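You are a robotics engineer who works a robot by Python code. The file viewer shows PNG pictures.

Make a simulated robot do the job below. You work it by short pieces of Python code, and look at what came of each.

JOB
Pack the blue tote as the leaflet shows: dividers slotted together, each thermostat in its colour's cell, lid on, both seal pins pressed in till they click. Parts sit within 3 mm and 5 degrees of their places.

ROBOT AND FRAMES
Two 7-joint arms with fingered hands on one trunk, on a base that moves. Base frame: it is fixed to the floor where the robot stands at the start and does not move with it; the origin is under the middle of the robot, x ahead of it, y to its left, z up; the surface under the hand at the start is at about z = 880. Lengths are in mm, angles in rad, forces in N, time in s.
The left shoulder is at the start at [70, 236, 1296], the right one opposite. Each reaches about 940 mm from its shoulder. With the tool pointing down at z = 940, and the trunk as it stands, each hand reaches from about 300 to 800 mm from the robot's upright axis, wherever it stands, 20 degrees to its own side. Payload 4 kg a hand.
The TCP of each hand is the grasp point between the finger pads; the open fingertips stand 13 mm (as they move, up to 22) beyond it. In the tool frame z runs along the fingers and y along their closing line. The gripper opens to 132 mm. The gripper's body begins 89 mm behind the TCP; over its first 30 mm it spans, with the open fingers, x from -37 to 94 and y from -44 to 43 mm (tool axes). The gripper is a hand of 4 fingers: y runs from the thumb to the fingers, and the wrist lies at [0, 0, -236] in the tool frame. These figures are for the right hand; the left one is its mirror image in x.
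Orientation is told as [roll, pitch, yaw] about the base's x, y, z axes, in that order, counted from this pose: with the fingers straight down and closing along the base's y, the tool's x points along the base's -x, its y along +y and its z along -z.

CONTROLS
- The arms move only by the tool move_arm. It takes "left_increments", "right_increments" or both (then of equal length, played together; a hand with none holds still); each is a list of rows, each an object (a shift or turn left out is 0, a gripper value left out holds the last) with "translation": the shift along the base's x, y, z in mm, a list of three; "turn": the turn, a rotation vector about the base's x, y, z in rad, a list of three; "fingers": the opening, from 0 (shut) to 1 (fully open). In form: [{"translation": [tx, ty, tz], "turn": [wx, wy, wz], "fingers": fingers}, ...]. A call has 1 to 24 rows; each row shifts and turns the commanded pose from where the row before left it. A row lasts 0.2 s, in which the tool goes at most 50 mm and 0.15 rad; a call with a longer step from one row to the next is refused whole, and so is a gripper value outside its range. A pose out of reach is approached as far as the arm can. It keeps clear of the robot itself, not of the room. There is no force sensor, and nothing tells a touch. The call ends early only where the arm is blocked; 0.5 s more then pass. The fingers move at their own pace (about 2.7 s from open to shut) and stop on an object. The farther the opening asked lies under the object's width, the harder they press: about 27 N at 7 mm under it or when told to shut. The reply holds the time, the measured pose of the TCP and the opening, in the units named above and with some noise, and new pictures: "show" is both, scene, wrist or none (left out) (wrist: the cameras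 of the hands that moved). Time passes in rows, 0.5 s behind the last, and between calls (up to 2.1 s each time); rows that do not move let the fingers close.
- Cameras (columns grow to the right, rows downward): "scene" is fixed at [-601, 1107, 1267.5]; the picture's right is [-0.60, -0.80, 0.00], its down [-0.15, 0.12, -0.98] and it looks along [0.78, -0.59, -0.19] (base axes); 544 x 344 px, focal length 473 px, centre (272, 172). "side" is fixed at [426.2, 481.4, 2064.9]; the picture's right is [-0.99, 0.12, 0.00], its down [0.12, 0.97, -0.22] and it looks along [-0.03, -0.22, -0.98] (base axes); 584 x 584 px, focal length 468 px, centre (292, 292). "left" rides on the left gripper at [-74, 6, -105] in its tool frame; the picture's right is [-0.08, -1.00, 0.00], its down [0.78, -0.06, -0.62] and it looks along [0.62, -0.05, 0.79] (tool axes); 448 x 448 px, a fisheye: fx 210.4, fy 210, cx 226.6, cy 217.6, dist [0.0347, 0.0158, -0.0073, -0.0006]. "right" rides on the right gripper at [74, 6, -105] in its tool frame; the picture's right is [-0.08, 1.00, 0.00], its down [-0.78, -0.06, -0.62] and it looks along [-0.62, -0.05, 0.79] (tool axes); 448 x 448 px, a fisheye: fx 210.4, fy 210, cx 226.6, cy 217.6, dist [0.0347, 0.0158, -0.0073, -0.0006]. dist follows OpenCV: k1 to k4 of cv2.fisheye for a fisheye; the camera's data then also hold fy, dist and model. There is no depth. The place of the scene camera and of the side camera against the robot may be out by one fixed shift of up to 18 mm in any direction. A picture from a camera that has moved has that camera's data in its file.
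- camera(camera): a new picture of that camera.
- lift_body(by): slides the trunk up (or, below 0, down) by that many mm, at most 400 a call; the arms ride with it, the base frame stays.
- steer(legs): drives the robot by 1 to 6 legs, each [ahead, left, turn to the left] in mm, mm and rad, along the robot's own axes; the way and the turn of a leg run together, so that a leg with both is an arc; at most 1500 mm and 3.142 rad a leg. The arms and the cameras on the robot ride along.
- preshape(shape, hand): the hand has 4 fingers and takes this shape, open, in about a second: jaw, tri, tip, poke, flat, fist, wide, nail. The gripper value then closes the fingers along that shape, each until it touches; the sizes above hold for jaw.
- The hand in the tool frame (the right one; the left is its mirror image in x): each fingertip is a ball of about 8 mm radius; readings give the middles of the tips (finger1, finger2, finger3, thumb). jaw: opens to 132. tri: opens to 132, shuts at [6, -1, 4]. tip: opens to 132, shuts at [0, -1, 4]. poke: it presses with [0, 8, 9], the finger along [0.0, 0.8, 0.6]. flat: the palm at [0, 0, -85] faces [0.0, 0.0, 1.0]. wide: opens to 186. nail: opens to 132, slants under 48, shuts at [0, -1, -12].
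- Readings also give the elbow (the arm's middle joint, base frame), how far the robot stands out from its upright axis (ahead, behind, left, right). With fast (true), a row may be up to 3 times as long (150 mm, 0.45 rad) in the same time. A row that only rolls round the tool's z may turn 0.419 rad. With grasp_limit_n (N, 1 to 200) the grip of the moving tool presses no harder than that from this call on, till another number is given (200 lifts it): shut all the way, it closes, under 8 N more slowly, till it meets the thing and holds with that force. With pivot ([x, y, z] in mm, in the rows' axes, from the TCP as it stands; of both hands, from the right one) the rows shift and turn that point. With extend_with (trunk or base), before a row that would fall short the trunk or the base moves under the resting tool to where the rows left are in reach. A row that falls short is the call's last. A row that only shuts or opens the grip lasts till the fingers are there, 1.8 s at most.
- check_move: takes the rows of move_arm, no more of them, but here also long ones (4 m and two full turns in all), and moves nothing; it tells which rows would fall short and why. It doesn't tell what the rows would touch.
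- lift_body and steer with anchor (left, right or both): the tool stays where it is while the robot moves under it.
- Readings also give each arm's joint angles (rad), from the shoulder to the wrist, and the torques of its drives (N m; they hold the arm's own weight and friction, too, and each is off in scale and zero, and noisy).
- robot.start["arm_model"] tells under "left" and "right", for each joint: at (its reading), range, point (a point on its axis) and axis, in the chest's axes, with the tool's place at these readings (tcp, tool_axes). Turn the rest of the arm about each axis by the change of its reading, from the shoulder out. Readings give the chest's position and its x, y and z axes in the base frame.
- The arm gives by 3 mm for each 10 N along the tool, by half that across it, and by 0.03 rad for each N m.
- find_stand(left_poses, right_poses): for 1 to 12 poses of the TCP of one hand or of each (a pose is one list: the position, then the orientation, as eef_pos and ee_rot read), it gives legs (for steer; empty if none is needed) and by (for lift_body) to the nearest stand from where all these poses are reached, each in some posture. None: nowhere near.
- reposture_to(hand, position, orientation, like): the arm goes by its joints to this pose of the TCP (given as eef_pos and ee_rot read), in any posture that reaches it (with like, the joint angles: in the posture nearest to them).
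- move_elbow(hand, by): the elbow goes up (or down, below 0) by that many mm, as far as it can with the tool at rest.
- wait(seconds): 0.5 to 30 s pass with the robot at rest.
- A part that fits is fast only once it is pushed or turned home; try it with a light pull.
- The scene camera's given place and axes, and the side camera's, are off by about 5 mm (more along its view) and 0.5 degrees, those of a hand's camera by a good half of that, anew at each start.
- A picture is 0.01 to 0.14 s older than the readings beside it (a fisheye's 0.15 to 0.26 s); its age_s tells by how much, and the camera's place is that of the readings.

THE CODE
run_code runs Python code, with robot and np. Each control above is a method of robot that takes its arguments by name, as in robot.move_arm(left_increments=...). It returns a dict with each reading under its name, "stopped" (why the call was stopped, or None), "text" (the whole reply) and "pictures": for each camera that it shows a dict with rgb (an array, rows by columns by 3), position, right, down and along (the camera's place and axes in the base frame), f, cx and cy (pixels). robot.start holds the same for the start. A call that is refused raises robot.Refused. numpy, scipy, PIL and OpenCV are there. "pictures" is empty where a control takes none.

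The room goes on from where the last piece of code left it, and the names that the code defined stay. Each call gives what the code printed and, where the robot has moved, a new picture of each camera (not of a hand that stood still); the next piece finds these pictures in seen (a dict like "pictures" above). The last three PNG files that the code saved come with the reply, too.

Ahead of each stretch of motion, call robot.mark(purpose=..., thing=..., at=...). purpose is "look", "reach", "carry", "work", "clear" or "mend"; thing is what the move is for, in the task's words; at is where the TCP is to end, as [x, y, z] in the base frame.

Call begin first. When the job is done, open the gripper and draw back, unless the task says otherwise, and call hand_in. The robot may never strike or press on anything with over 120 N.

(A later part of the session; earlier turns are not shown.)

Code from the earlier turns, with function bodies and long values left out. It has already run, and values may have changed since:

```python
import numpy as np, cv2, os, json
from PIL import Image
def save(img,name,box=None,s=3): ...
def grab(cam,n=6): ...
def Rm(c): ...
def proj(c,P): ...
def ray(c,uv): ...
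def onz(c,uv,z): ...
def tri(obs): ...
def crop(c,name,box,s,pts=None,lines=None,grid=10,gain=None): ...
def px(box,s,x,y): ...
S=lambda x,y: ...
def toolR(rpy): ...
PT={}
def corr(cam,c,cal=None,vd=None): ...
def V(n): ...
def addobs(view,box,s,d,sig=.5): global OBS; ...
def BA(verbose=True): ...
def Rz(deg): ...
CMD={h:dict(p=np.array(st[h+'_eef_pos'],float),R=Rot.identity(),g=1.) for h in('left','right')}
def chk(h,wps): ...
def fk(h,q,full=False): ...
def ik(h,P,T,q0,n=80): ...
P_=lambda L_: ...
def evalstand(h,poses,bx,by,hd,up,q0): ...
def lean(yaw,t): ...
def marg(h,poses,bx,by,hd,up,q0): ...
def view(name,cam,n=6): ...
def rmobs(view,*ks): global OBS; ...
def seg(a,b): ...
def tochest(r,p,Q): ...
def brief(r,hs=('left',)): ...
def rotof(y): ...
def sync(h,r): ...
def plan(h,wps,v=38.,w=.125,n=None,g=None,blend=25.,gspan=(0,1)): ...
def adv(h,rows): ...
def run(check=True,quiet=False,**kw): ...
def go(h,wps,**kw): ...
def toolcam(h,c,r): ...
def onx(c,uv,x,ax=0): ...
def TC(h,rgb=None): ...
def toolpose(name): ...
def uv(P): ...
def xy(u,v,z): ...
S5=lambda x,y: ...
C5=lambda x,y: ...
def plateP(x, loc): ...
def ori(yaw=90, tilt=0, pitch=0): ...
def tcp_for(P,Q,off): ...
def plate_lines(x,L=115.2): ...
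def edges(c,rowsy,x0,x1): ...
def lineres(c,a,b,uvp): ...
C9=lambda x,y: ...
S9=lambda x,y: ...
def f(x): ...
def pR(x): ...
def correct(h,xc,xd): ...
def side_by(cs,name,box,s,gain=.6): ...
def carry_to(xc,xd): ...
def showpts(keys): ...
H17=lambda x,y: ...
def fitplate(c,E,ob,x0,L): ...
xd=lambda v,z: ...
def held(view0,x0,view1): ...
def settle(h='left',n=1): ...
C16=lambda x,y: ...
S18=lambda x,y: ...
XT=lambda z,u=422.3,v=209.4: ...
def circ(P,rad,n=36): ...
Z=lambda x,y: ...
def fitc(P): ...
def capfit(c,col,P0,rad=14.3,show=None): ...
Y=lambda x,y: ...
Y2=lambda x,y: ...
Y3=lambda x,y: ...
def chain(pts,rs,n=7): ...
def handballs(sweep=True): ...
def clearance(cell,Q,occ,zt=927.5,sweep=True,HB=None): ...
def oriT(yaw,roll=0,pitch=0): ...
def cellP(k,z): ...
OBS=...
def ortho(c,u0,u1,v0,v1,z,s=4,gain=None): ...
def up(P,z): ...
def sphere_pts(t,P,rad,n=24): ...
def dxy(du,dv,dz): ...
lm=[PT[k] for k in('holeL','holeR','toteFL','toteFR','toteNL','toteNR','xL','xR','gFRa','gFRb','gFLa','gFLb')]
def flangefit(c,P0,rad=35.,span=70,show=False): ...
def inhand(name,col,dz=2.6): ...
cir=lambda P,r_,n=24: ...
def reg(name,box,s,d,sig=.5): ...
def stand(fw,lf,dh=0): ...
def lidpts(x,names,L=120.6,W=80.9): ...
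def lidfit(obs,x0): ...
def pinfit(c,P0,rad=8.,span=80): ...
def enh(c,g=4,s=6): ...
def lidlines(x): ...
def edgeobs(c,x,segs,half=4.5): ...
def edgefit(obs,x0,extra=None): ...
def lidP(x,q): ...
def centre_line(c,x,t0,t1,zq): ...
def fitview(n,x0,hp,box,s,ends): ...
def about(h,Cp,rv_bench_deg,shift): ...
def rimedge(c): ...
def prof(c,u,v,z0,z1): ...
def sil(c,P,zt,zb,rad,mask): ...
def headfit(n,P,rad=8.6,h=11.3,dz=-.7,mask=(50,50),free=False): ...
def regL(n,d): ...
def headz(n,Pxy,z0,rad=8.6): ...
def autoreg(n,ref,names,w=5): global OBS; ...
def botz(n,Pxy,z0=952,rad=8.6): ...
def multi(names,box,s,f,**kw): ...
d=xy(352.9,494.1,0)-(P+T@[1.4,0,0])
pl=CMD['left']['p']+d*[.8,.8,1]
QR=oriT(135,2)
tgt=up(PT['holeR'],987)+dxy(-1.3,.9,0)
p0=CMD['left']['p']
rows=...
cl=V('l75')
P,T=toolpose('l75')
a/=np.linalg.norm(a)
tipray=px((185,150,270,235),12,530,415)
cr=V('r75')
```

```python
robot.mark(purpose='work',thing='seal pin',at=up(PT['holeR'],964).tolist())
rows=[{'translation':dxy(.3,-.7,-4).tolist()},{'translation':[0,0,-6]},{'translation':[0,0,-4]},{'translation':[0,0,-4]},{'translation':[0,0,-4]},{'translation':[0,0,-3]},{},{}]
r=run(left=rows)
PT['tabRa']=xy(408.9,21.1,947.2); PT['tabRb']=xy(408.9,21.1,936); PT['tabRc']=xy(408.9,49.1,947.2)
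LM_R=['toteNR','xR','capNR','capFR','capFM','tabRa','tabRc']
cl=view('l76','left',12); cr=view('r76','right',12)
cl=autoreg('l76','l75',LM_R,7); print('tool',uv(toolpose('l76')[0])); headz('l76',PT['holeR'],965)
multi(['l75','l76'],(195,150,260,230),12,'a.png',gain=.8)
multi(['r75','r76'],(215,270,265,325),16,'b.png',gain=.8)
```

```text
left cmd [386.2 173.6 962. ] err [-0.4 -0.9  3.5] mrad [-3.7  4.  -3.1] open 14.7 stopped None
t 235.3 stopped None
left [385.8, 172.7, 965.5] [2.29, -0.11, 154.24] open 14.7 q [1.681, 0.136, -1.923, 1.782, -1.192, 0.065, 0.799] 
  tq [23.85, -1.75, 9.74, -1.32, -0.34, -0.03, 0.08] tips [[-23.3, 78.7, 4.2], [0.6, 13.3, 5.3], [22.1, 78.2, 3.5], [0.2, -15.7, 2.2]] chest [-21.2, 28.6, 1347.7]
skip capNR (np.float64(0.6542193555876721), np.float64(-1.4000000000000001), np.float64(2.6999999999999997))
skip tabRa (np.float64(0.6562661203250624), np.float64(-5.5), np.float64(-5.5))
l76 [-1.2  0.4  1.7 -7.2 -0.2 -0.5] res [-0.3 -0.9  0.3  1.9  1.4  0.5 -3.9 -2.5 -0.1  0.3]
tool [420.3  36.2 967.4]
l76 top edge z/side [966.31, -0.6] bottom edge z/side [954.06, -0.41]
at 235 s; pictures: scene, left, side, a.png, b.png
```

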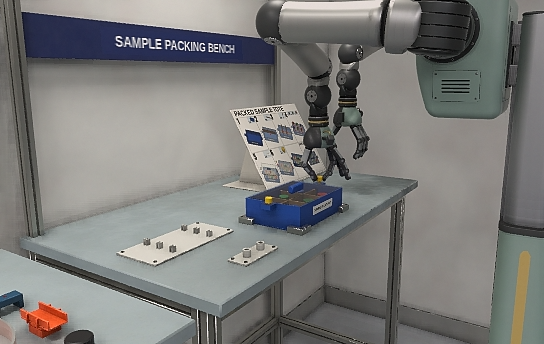

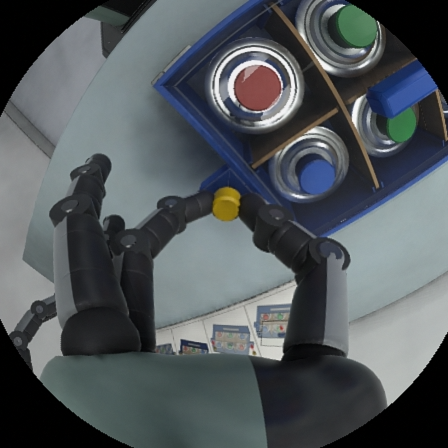

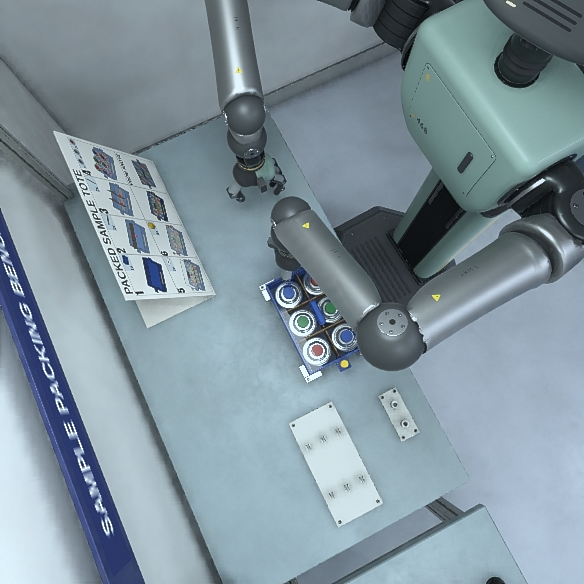

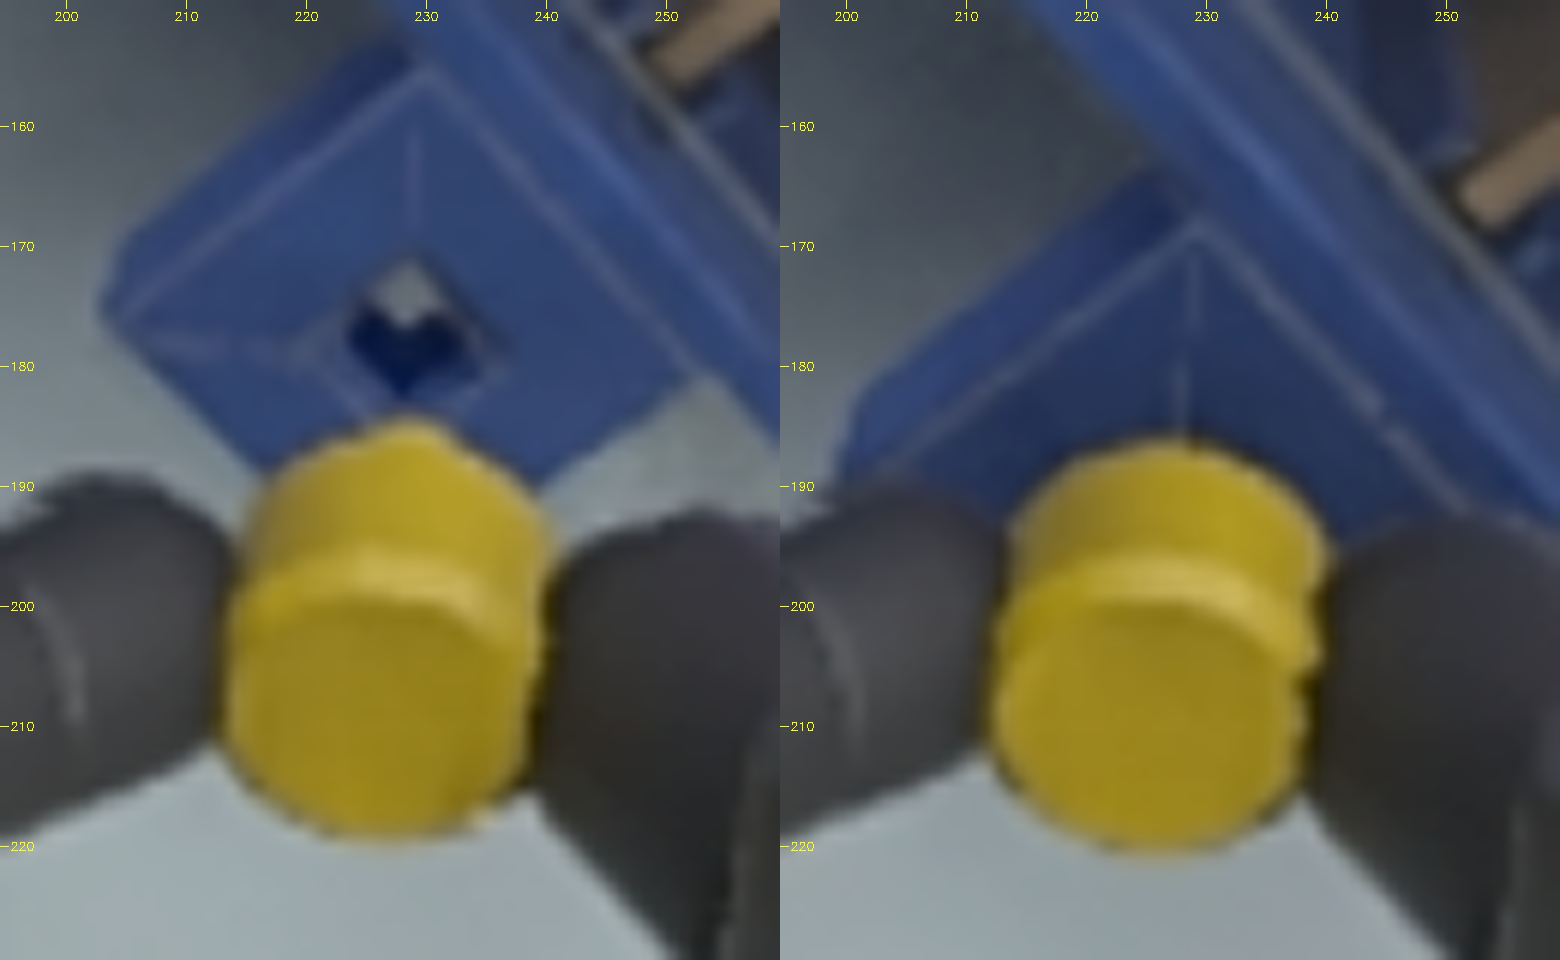

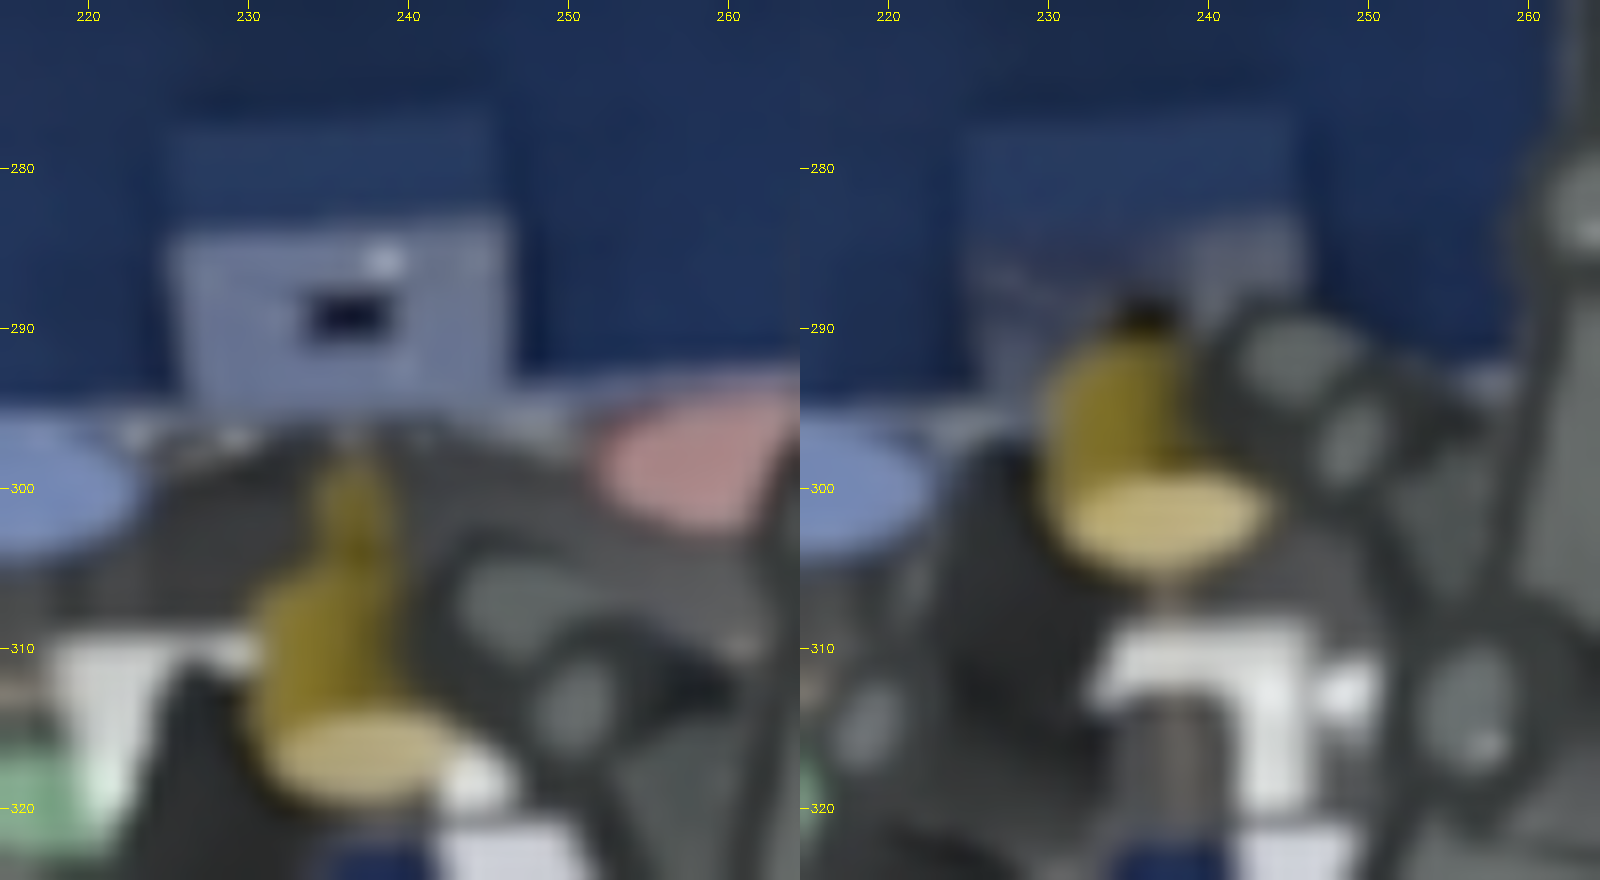

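```python
robot.mark(purpose='work',thing='seal pin',at=up(PT['holeR'],975).tolist())
rows=[{'translation':[0,0,2.5]},{'fingers':22/132},{'translation':[0,0,8]},{'translation':dxy(-.3,-.8,8).tolist()},{'fingers':0.},{}]
r=run(left=rows,quiet=True)
cl=view('l77','left',12)
crop(cl,'a.png',(60,20,400,260),4,pts=lm,grid=20)
crop(cl,'b.png',(185,150,270,235),10,gain=.7)
```

```text
left cmd [386.2 172.8 980.5] err [-1.1 -0.7  0.7] mrad [-1.1  4.9 -3.1] open 0.2 stopped None
at 239 s; pictures: scene, left, side, a.png, b.png
```

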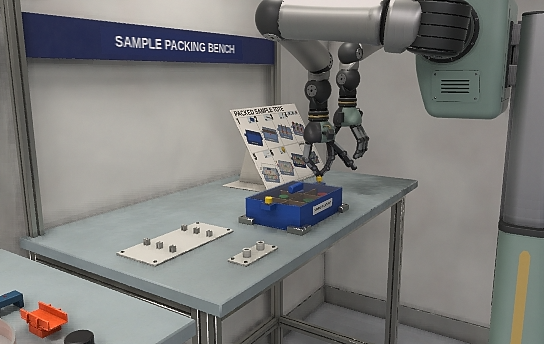

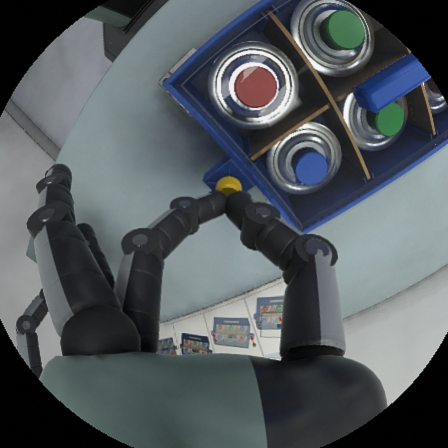

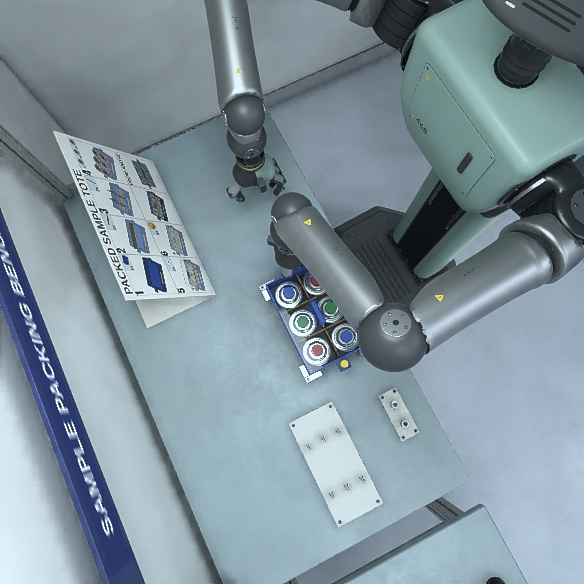

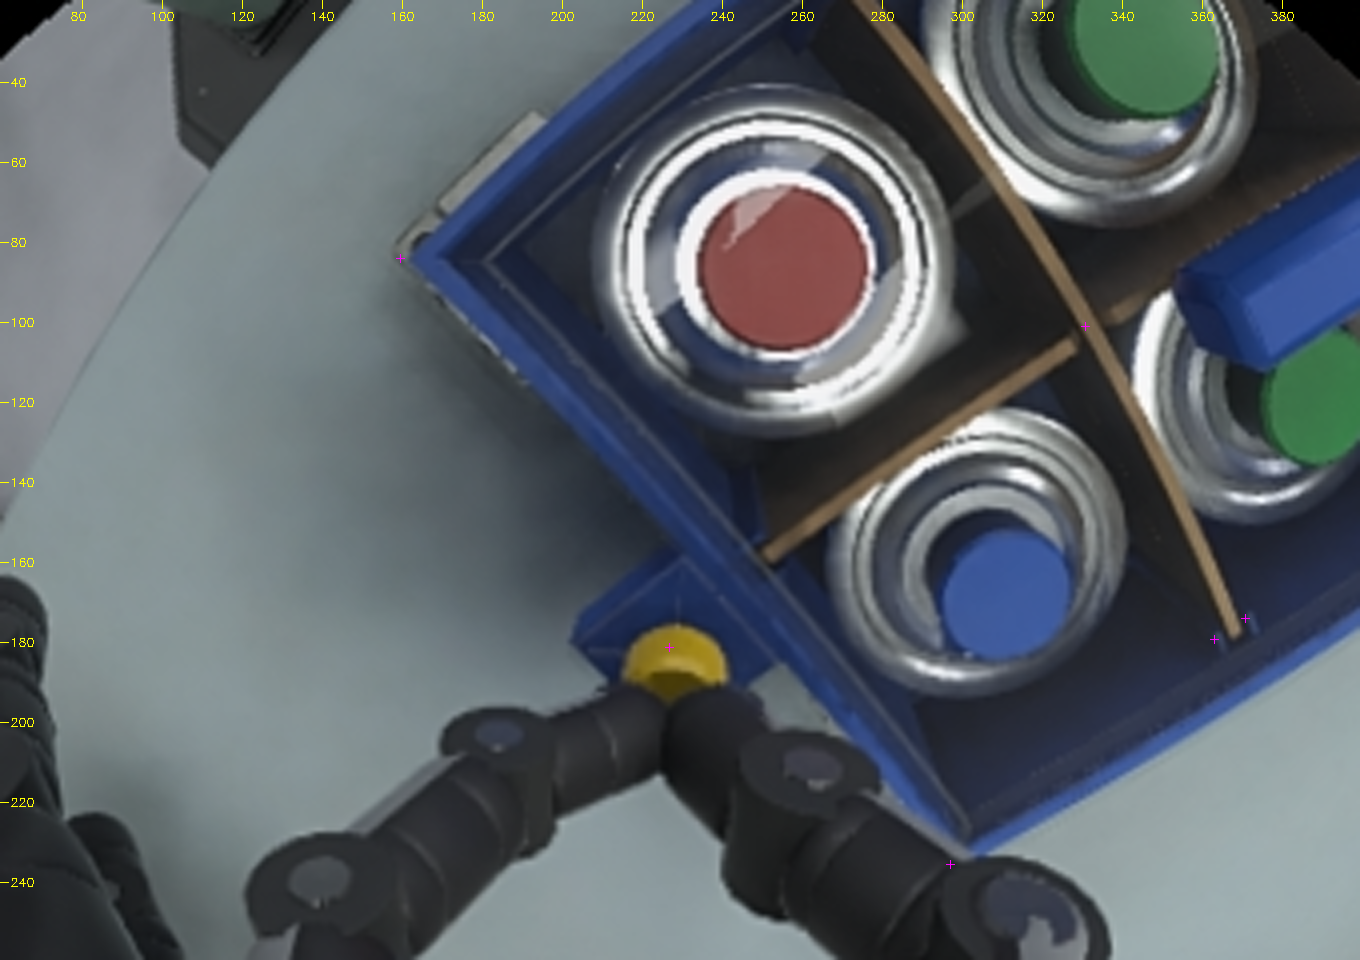

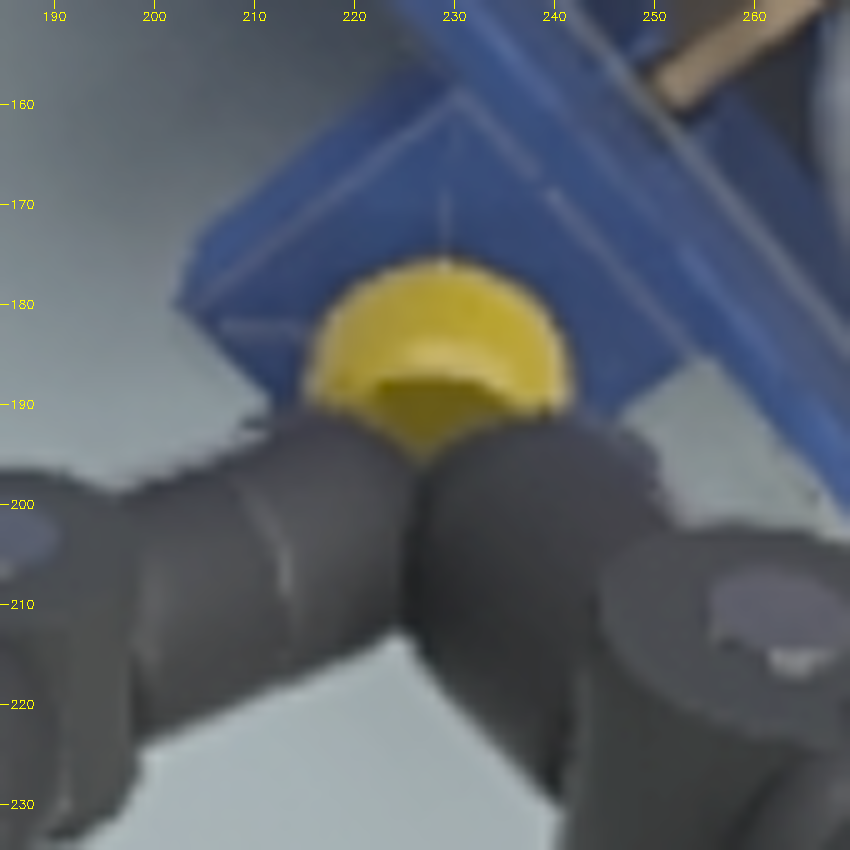

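```python
LM_R=['toteNR','xR','gFRa','capNR','capFR','tabRa','tabRc']
cl=autoreg('l77','l75',LM_R,7); print('tool',uv(toolpose('l77')[0])); botz('l77',PT['holeR']); cr0=view('r77','right',12)
rows=[{'translation':dxy(1.,-.15,-2).tolist()}]+[{'translation':[0,0,-2.8]}]*5+[{},{}]
r=run(left=rows)
cl=view('l78','left',12); cr=view('r78','right',12); cl=autoreg('l78','l77',LM_R,7); print('tool',uv(toolpose('l78')[0])); botz('l78',PT['holeR'])
multi(['l77','l78'],(195,150,260,215),12,'a.png',gain=.8)
multi(['r77','r78'],(215,270,265,325),16,'b.png',gain=.8)
```

```text
skip capNR (np.float64(0.7083281973323791), np.float64(-0.9000000000000001), np.float64(2.8))
l77 [-0.9 -1.   0.2 -0.8  0.3 -1.2] res [-0.5 -0.1 -0.3  0.2 -0.4 -0.1  1.1  0.8  0.3 -0.4 -0.1 -0.2]
tool [420.4  35.6 982.3]
l77 bottom edge z/side [954.2, -0.05]
left cmd [387.2 172.9 964.5] err [-1.7 -0.3 10.4] mrad [-1.4 -2.7 -3.1] open 1.9 stopped None
t 240.6 stopped None
left [385.5, 172.6, 974.9] [2.01, 0.17, 154.24] open 1.9 q [1.689, 0.138, -1.908, 1.789, -1.206, 0.068, 0.805] 
  tq [15.6, -3.02, 4.08, -0.7, 0.46, -0.12, 0.18] tips [[-23.4, 93.3, -5.4], [0.0, 5.4, 4.1], [22.8, 93.2, -5.3], [-0.3, -9.1, 2.4]] chest [-22.1, 28.6, 1349.9]
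l78 [-1.3 -0.6  1.6 -0.2 -0.9 -0.9] res [-0.3 -0.8  0.3  0.1 -0.4 -0.3 -2.8  2.5  4.5  0.8  0.2 -0.4  0.1 -0.3]
tool [421.1  35.4 975.8]
l78 bottom edge z/side [950.67, -0.15]
at 241 s; pictures: scene, left, side, a.png, b.png
```

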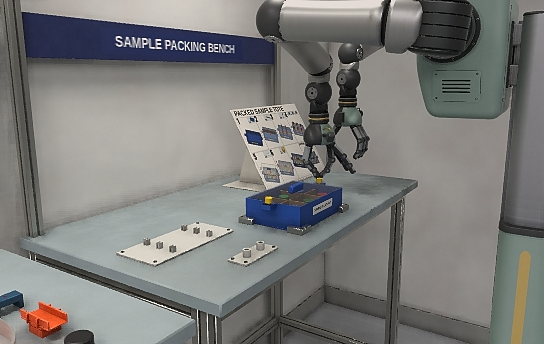

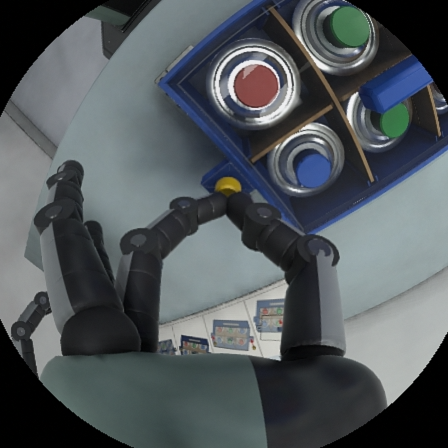

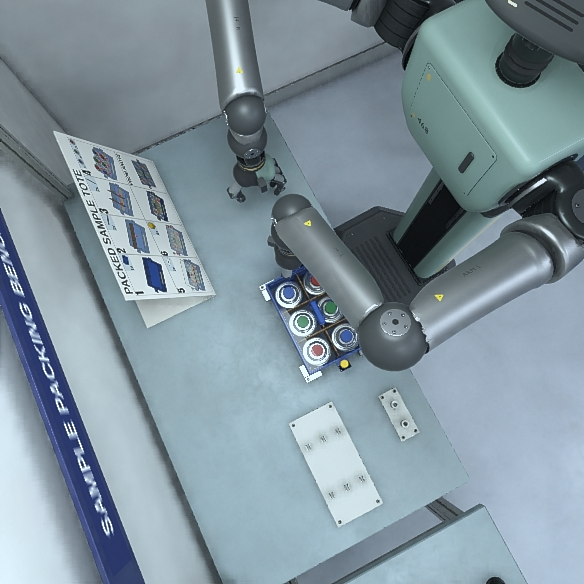

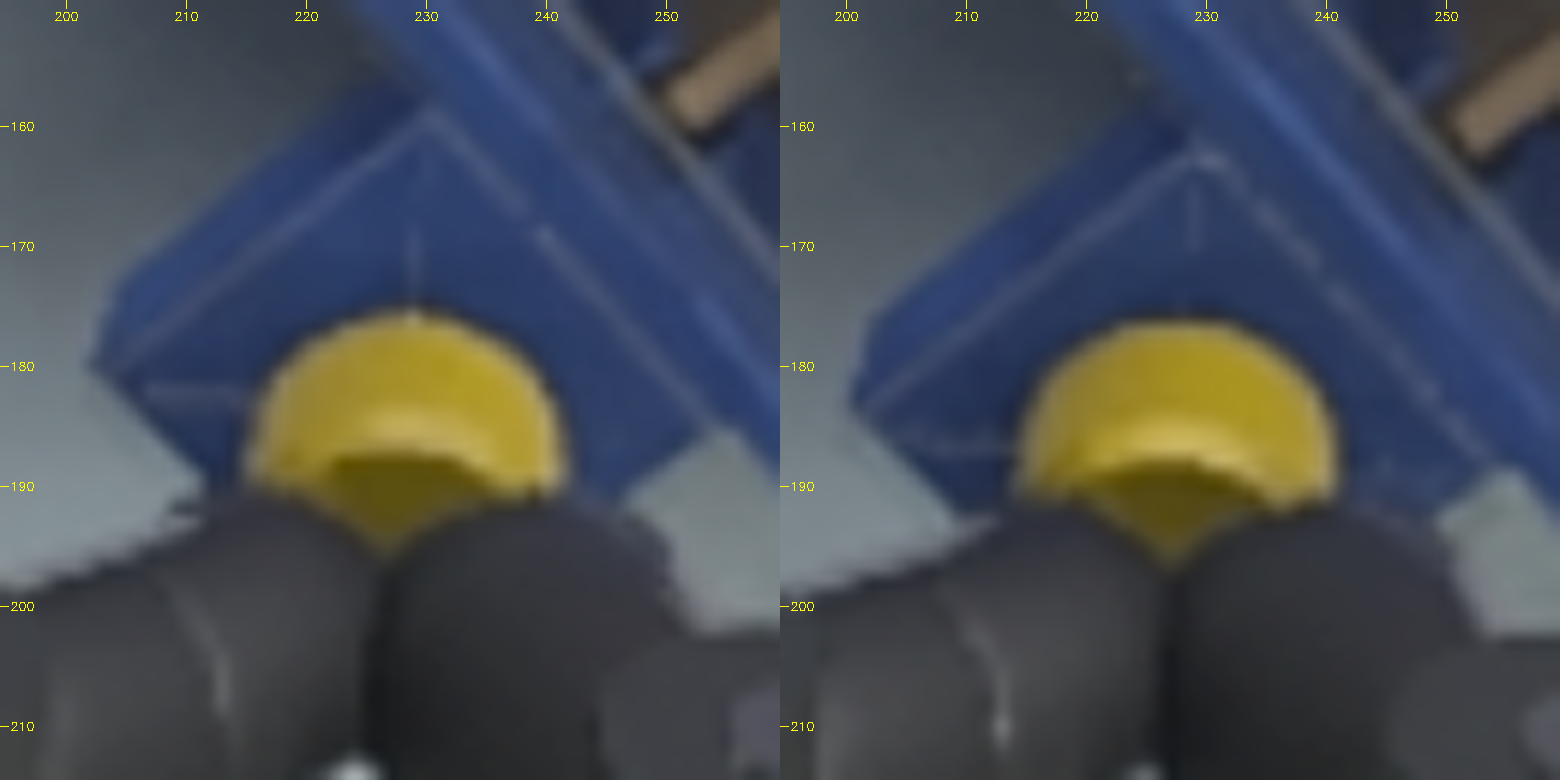

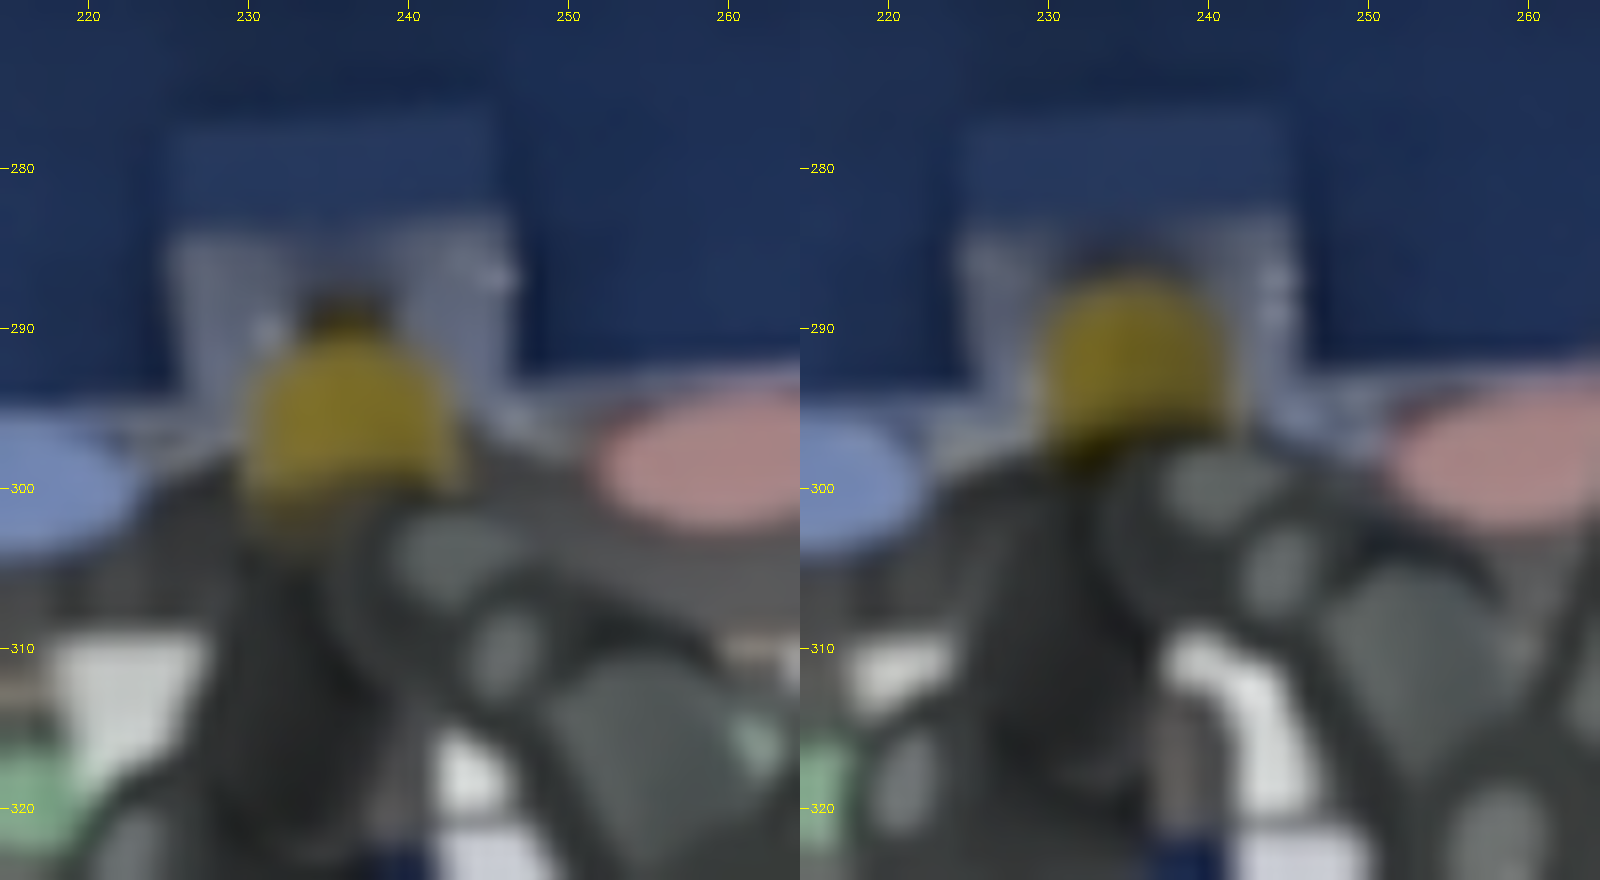

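```python
robot.mark(purpose='work',thing='seal pin',at=up(PT['holeR'],966).tolist())
rows=[{'translation':[0,0,6]},{'translation':[0,0,6.5]},{'fingers':25/132},{'translation':dxy(.3,.5,-8).tolist()},{'translation':[0,0,-6.2]},{'fingers':9/132},{},{},{}]
r=run(left=rows)
cl=view('l79','left',12); cr=view('r79','right',12); print(uv(toolpose('l79')[0]))
assert 13<r['left_opening']<19
r=run(left=[{'translation':[0,0,1.3]},{'translation':[0,0,1.5]},{},{}])
cl=view('l80','left',12); cr=view('r80','right',12); print(uv(toolpose('l80')[0]))
multi(['l76','l79','l80'],(195,150,260,230),9,'a.png',gain=.8)
multi(['r76','r79','r80'],(215,270,265,315),12,'b.png',gain=.8)
```

```text
left cmd [387.3 173.5 962.8] err [-2.7  1.1  1.6] mrad [-0.6  1.4 -3.1] open 15.2 stopped None
t 244.4 stopped None
left [384.6, 174.6, 964.4] [2.06, -0.06, 154.24] open 15.2 q [1.672, 0.136, -1.916, 1.78, -1.201, 0.054, 0.798] 
  tq [26.74, -1.8, 13.77, -0.98, 0.23, 0.15, 0.13] tips [[-23.3, 80.9, 1.2], [-0.4, 13.6, 5.7], [22.8, 84.9, 0.0], [-0.2, -17.1, 2.3]] chest [-20.1, 29.3, 1350.4]
[422.6  36.4 964.2]
left cmd [387.3 173.5 965.6] err [-1.3 -1.5 -1.8] mrad [-2.   5.4 -4.1] open 14.6 stopped None
t 245.3 stopped None
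left [386.0, 172.0, 963.8] [2.23, -0.23, 154.18] open 14.6 q [1.672, 0.138, -1.915, 1.782, -1.203, 0.056, 0.799] 
  tq [29.16, -1.55, 16.49, -1.06, 0.3, 0.09, 0.12] tips [[-23.4, 77.4, 3.1], [-0.4, 13.6, 5.7], [22.8, 78.2, 2.9], [-0.2, -17.1, 2.3]] chest [-19.6, 29.4, 1350.3]
[420.8  36.  964. ]
at 245 s; pictures: scene, left, side, a.png, b.png
```

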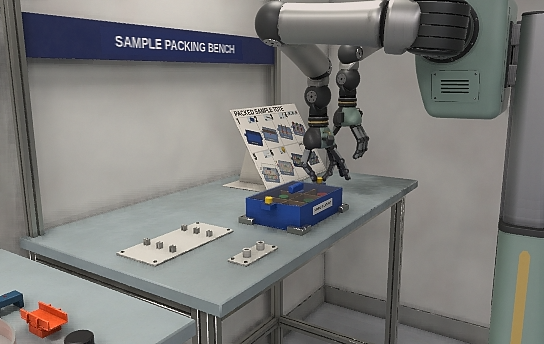

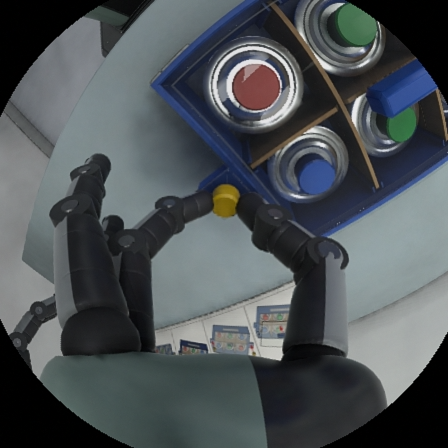

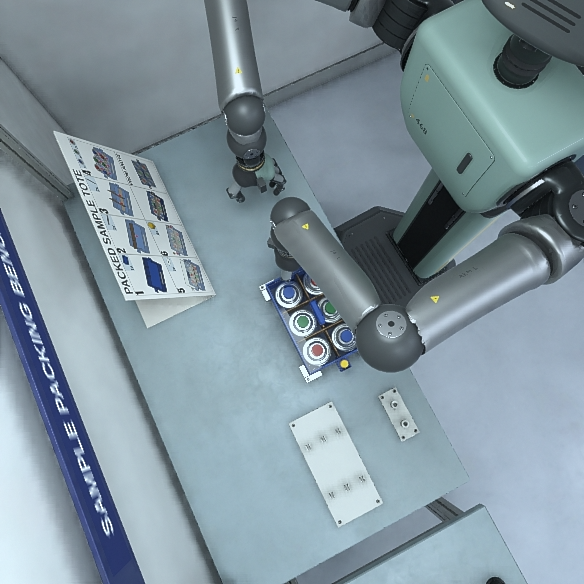

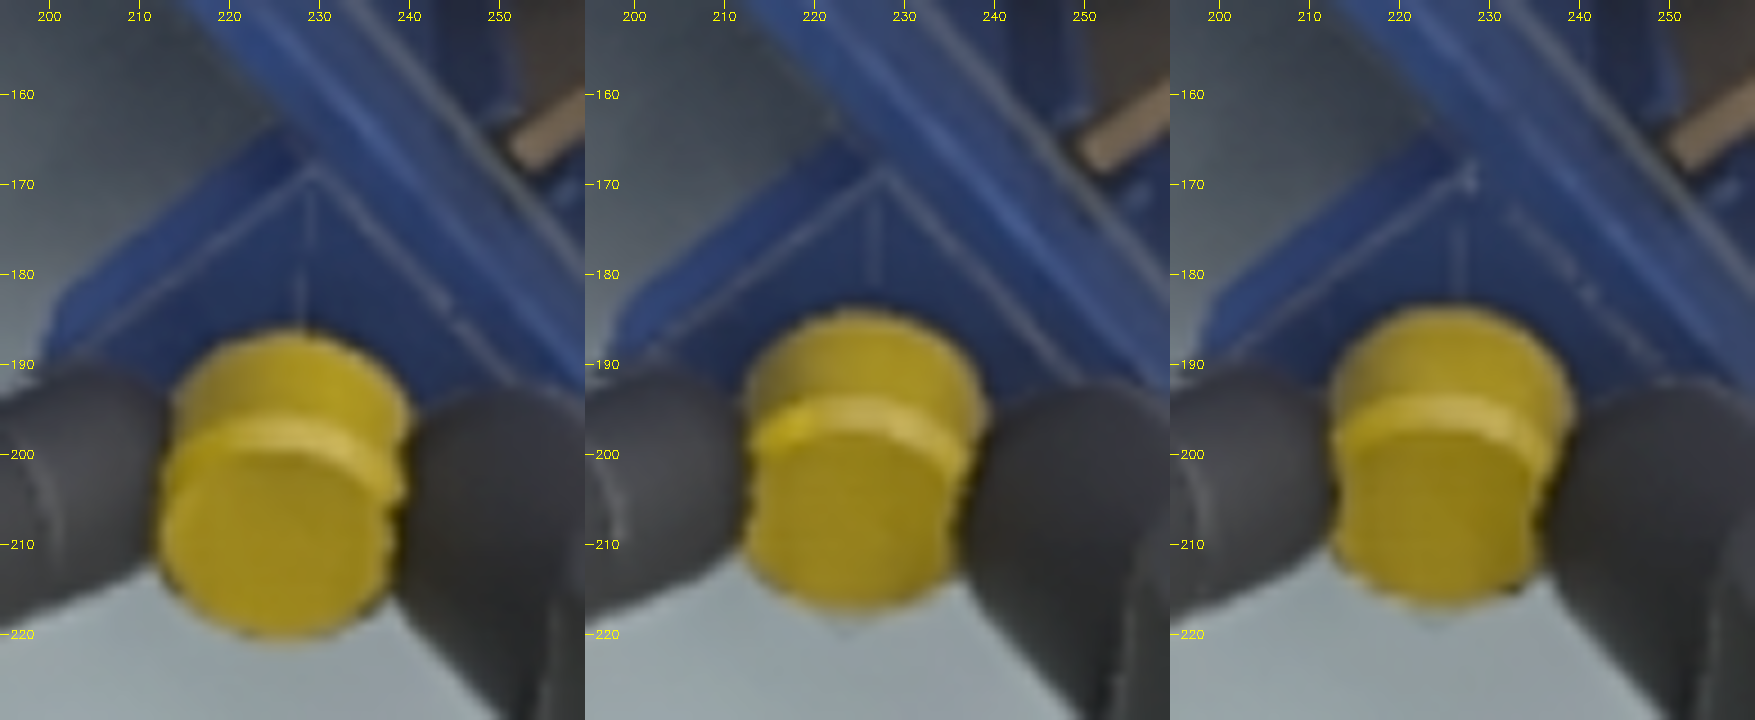

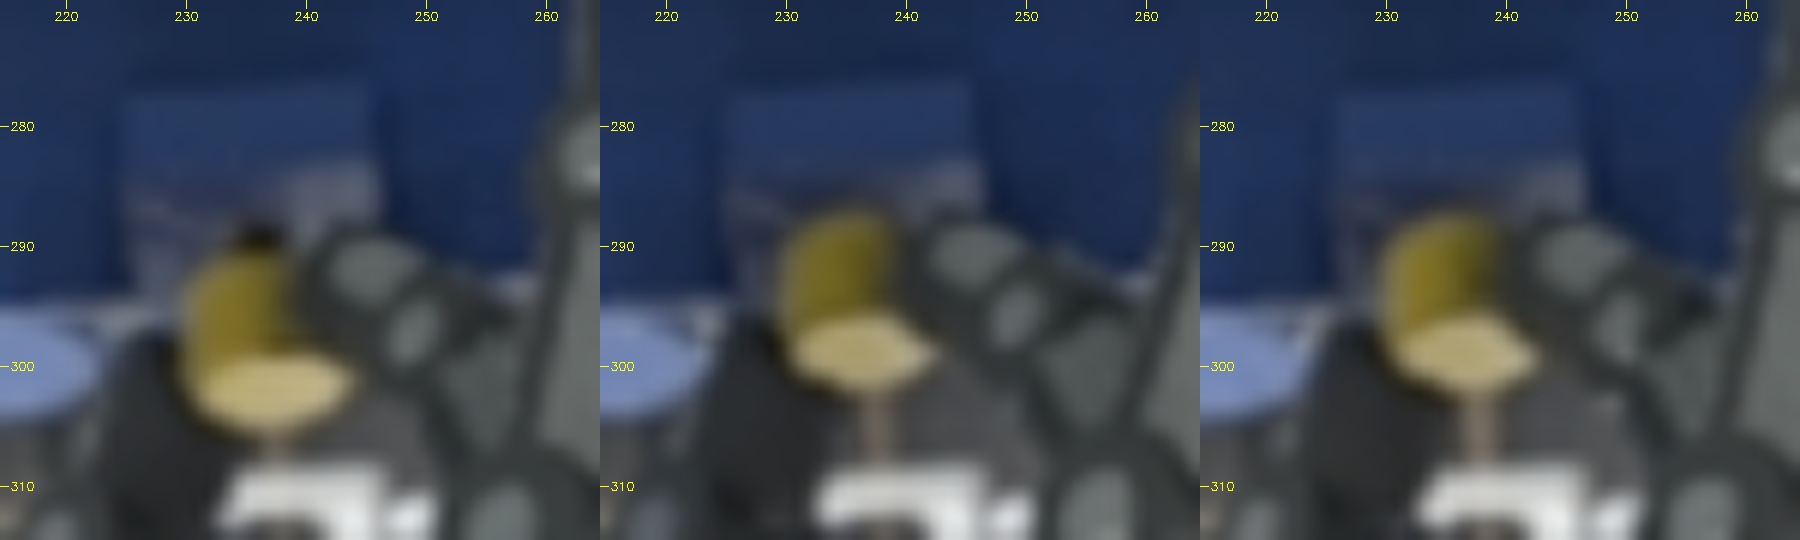

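```python
robot.mark(purpose='clear',thing='seal pin',at=xy(450,470,1070).tolist())
r=run(left=[{'translation':[0,0,-1.6]},{'fingers':28/132}],quiet=True)
p0=CMD['left']['p']
rows=[{'translation':[0,0,7]}]; CMD['left']['p']=p0+[0,0,7]
rows+=plan('left',[(up(p0,1040),),(xy(450,470,1070),oriT(95,0))],v=40,blend=28,g=1.,gspan=(.2,1)); CMD['left']['p']=p0
rowsR=plan('right',[(xy(425,-185,1070),)],n=8,g=1.)
r=run(left=rows+[{},{}],right=rowsR)
sd=view('sdE','side',16); sc=view('scE','scene',16); cl=view('lE','left',12); cr=view('rE','right',12)
Image.fromarray(ortho(sd,320,530,0,340,931.3,4)).save('a.png')
crop(sc,'b.png',(230,165,360,245),11,grid=20,gain=.85)
multi(['sd','sdE'],(0,60,500,584),2,'c.png',grid=0)
```

```text
left cmd [387.3 173.5 964. ] err [-0.8 -0.1  1.1] mrad [-2.4  4.5 -4.1] open 28.3 stopped None
left cmd [ 268.1  592.9 1070. ] err [-1.5  0.7 -0.1] mrad [-3.1 -0.3 -1. ] open 130.6 stopped None
right cmd [ 462.3  -33.2 1070. ] err [-0.1 -2.7 -0.1] mrad [-5.4  3.4  0.3] open 131.4 stopped None
t 250.9 stopped None
left [266.6, 593.6, 1069.9] [0.06, 0.17, 114.36] open 130.6 q [2.203, 1.101, -2.297, 1.843, -1.354, 0.222, -0.864] 
  tq [20.53, -9.9, 13.79, -1.92, -0.24, -0.08, 0.15] tips [[-23.8, 101.8, -12.7], [0.1, 73.6, 5.0], [22.8, 102.1, -12.6], [0.3, -76.0, 2.9]] chest [-21.1, 31.6, 1347.3]
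right [462.2, -35.9, 1069.9] [0.29, 0.23, 109.43] open 131.4 q [2.073, 0.878, -2.072, 2.213, -1.302, 0.192, -0.243] 
  tq [12.67, -3.29, 6.16, -0.19, -0.28, 0.02, -0.13] tips [[22.7, 73.9, 4.8], [-0.4, 74.7, 4.9], [-22.6, 74.2, 5.3], [-0.1, -76.7, 3.5]] chest [-21.1, 31.6, 1347.3]
at 251 s; pictures: scene, right, left, side, a.png, b.png, c.png
```

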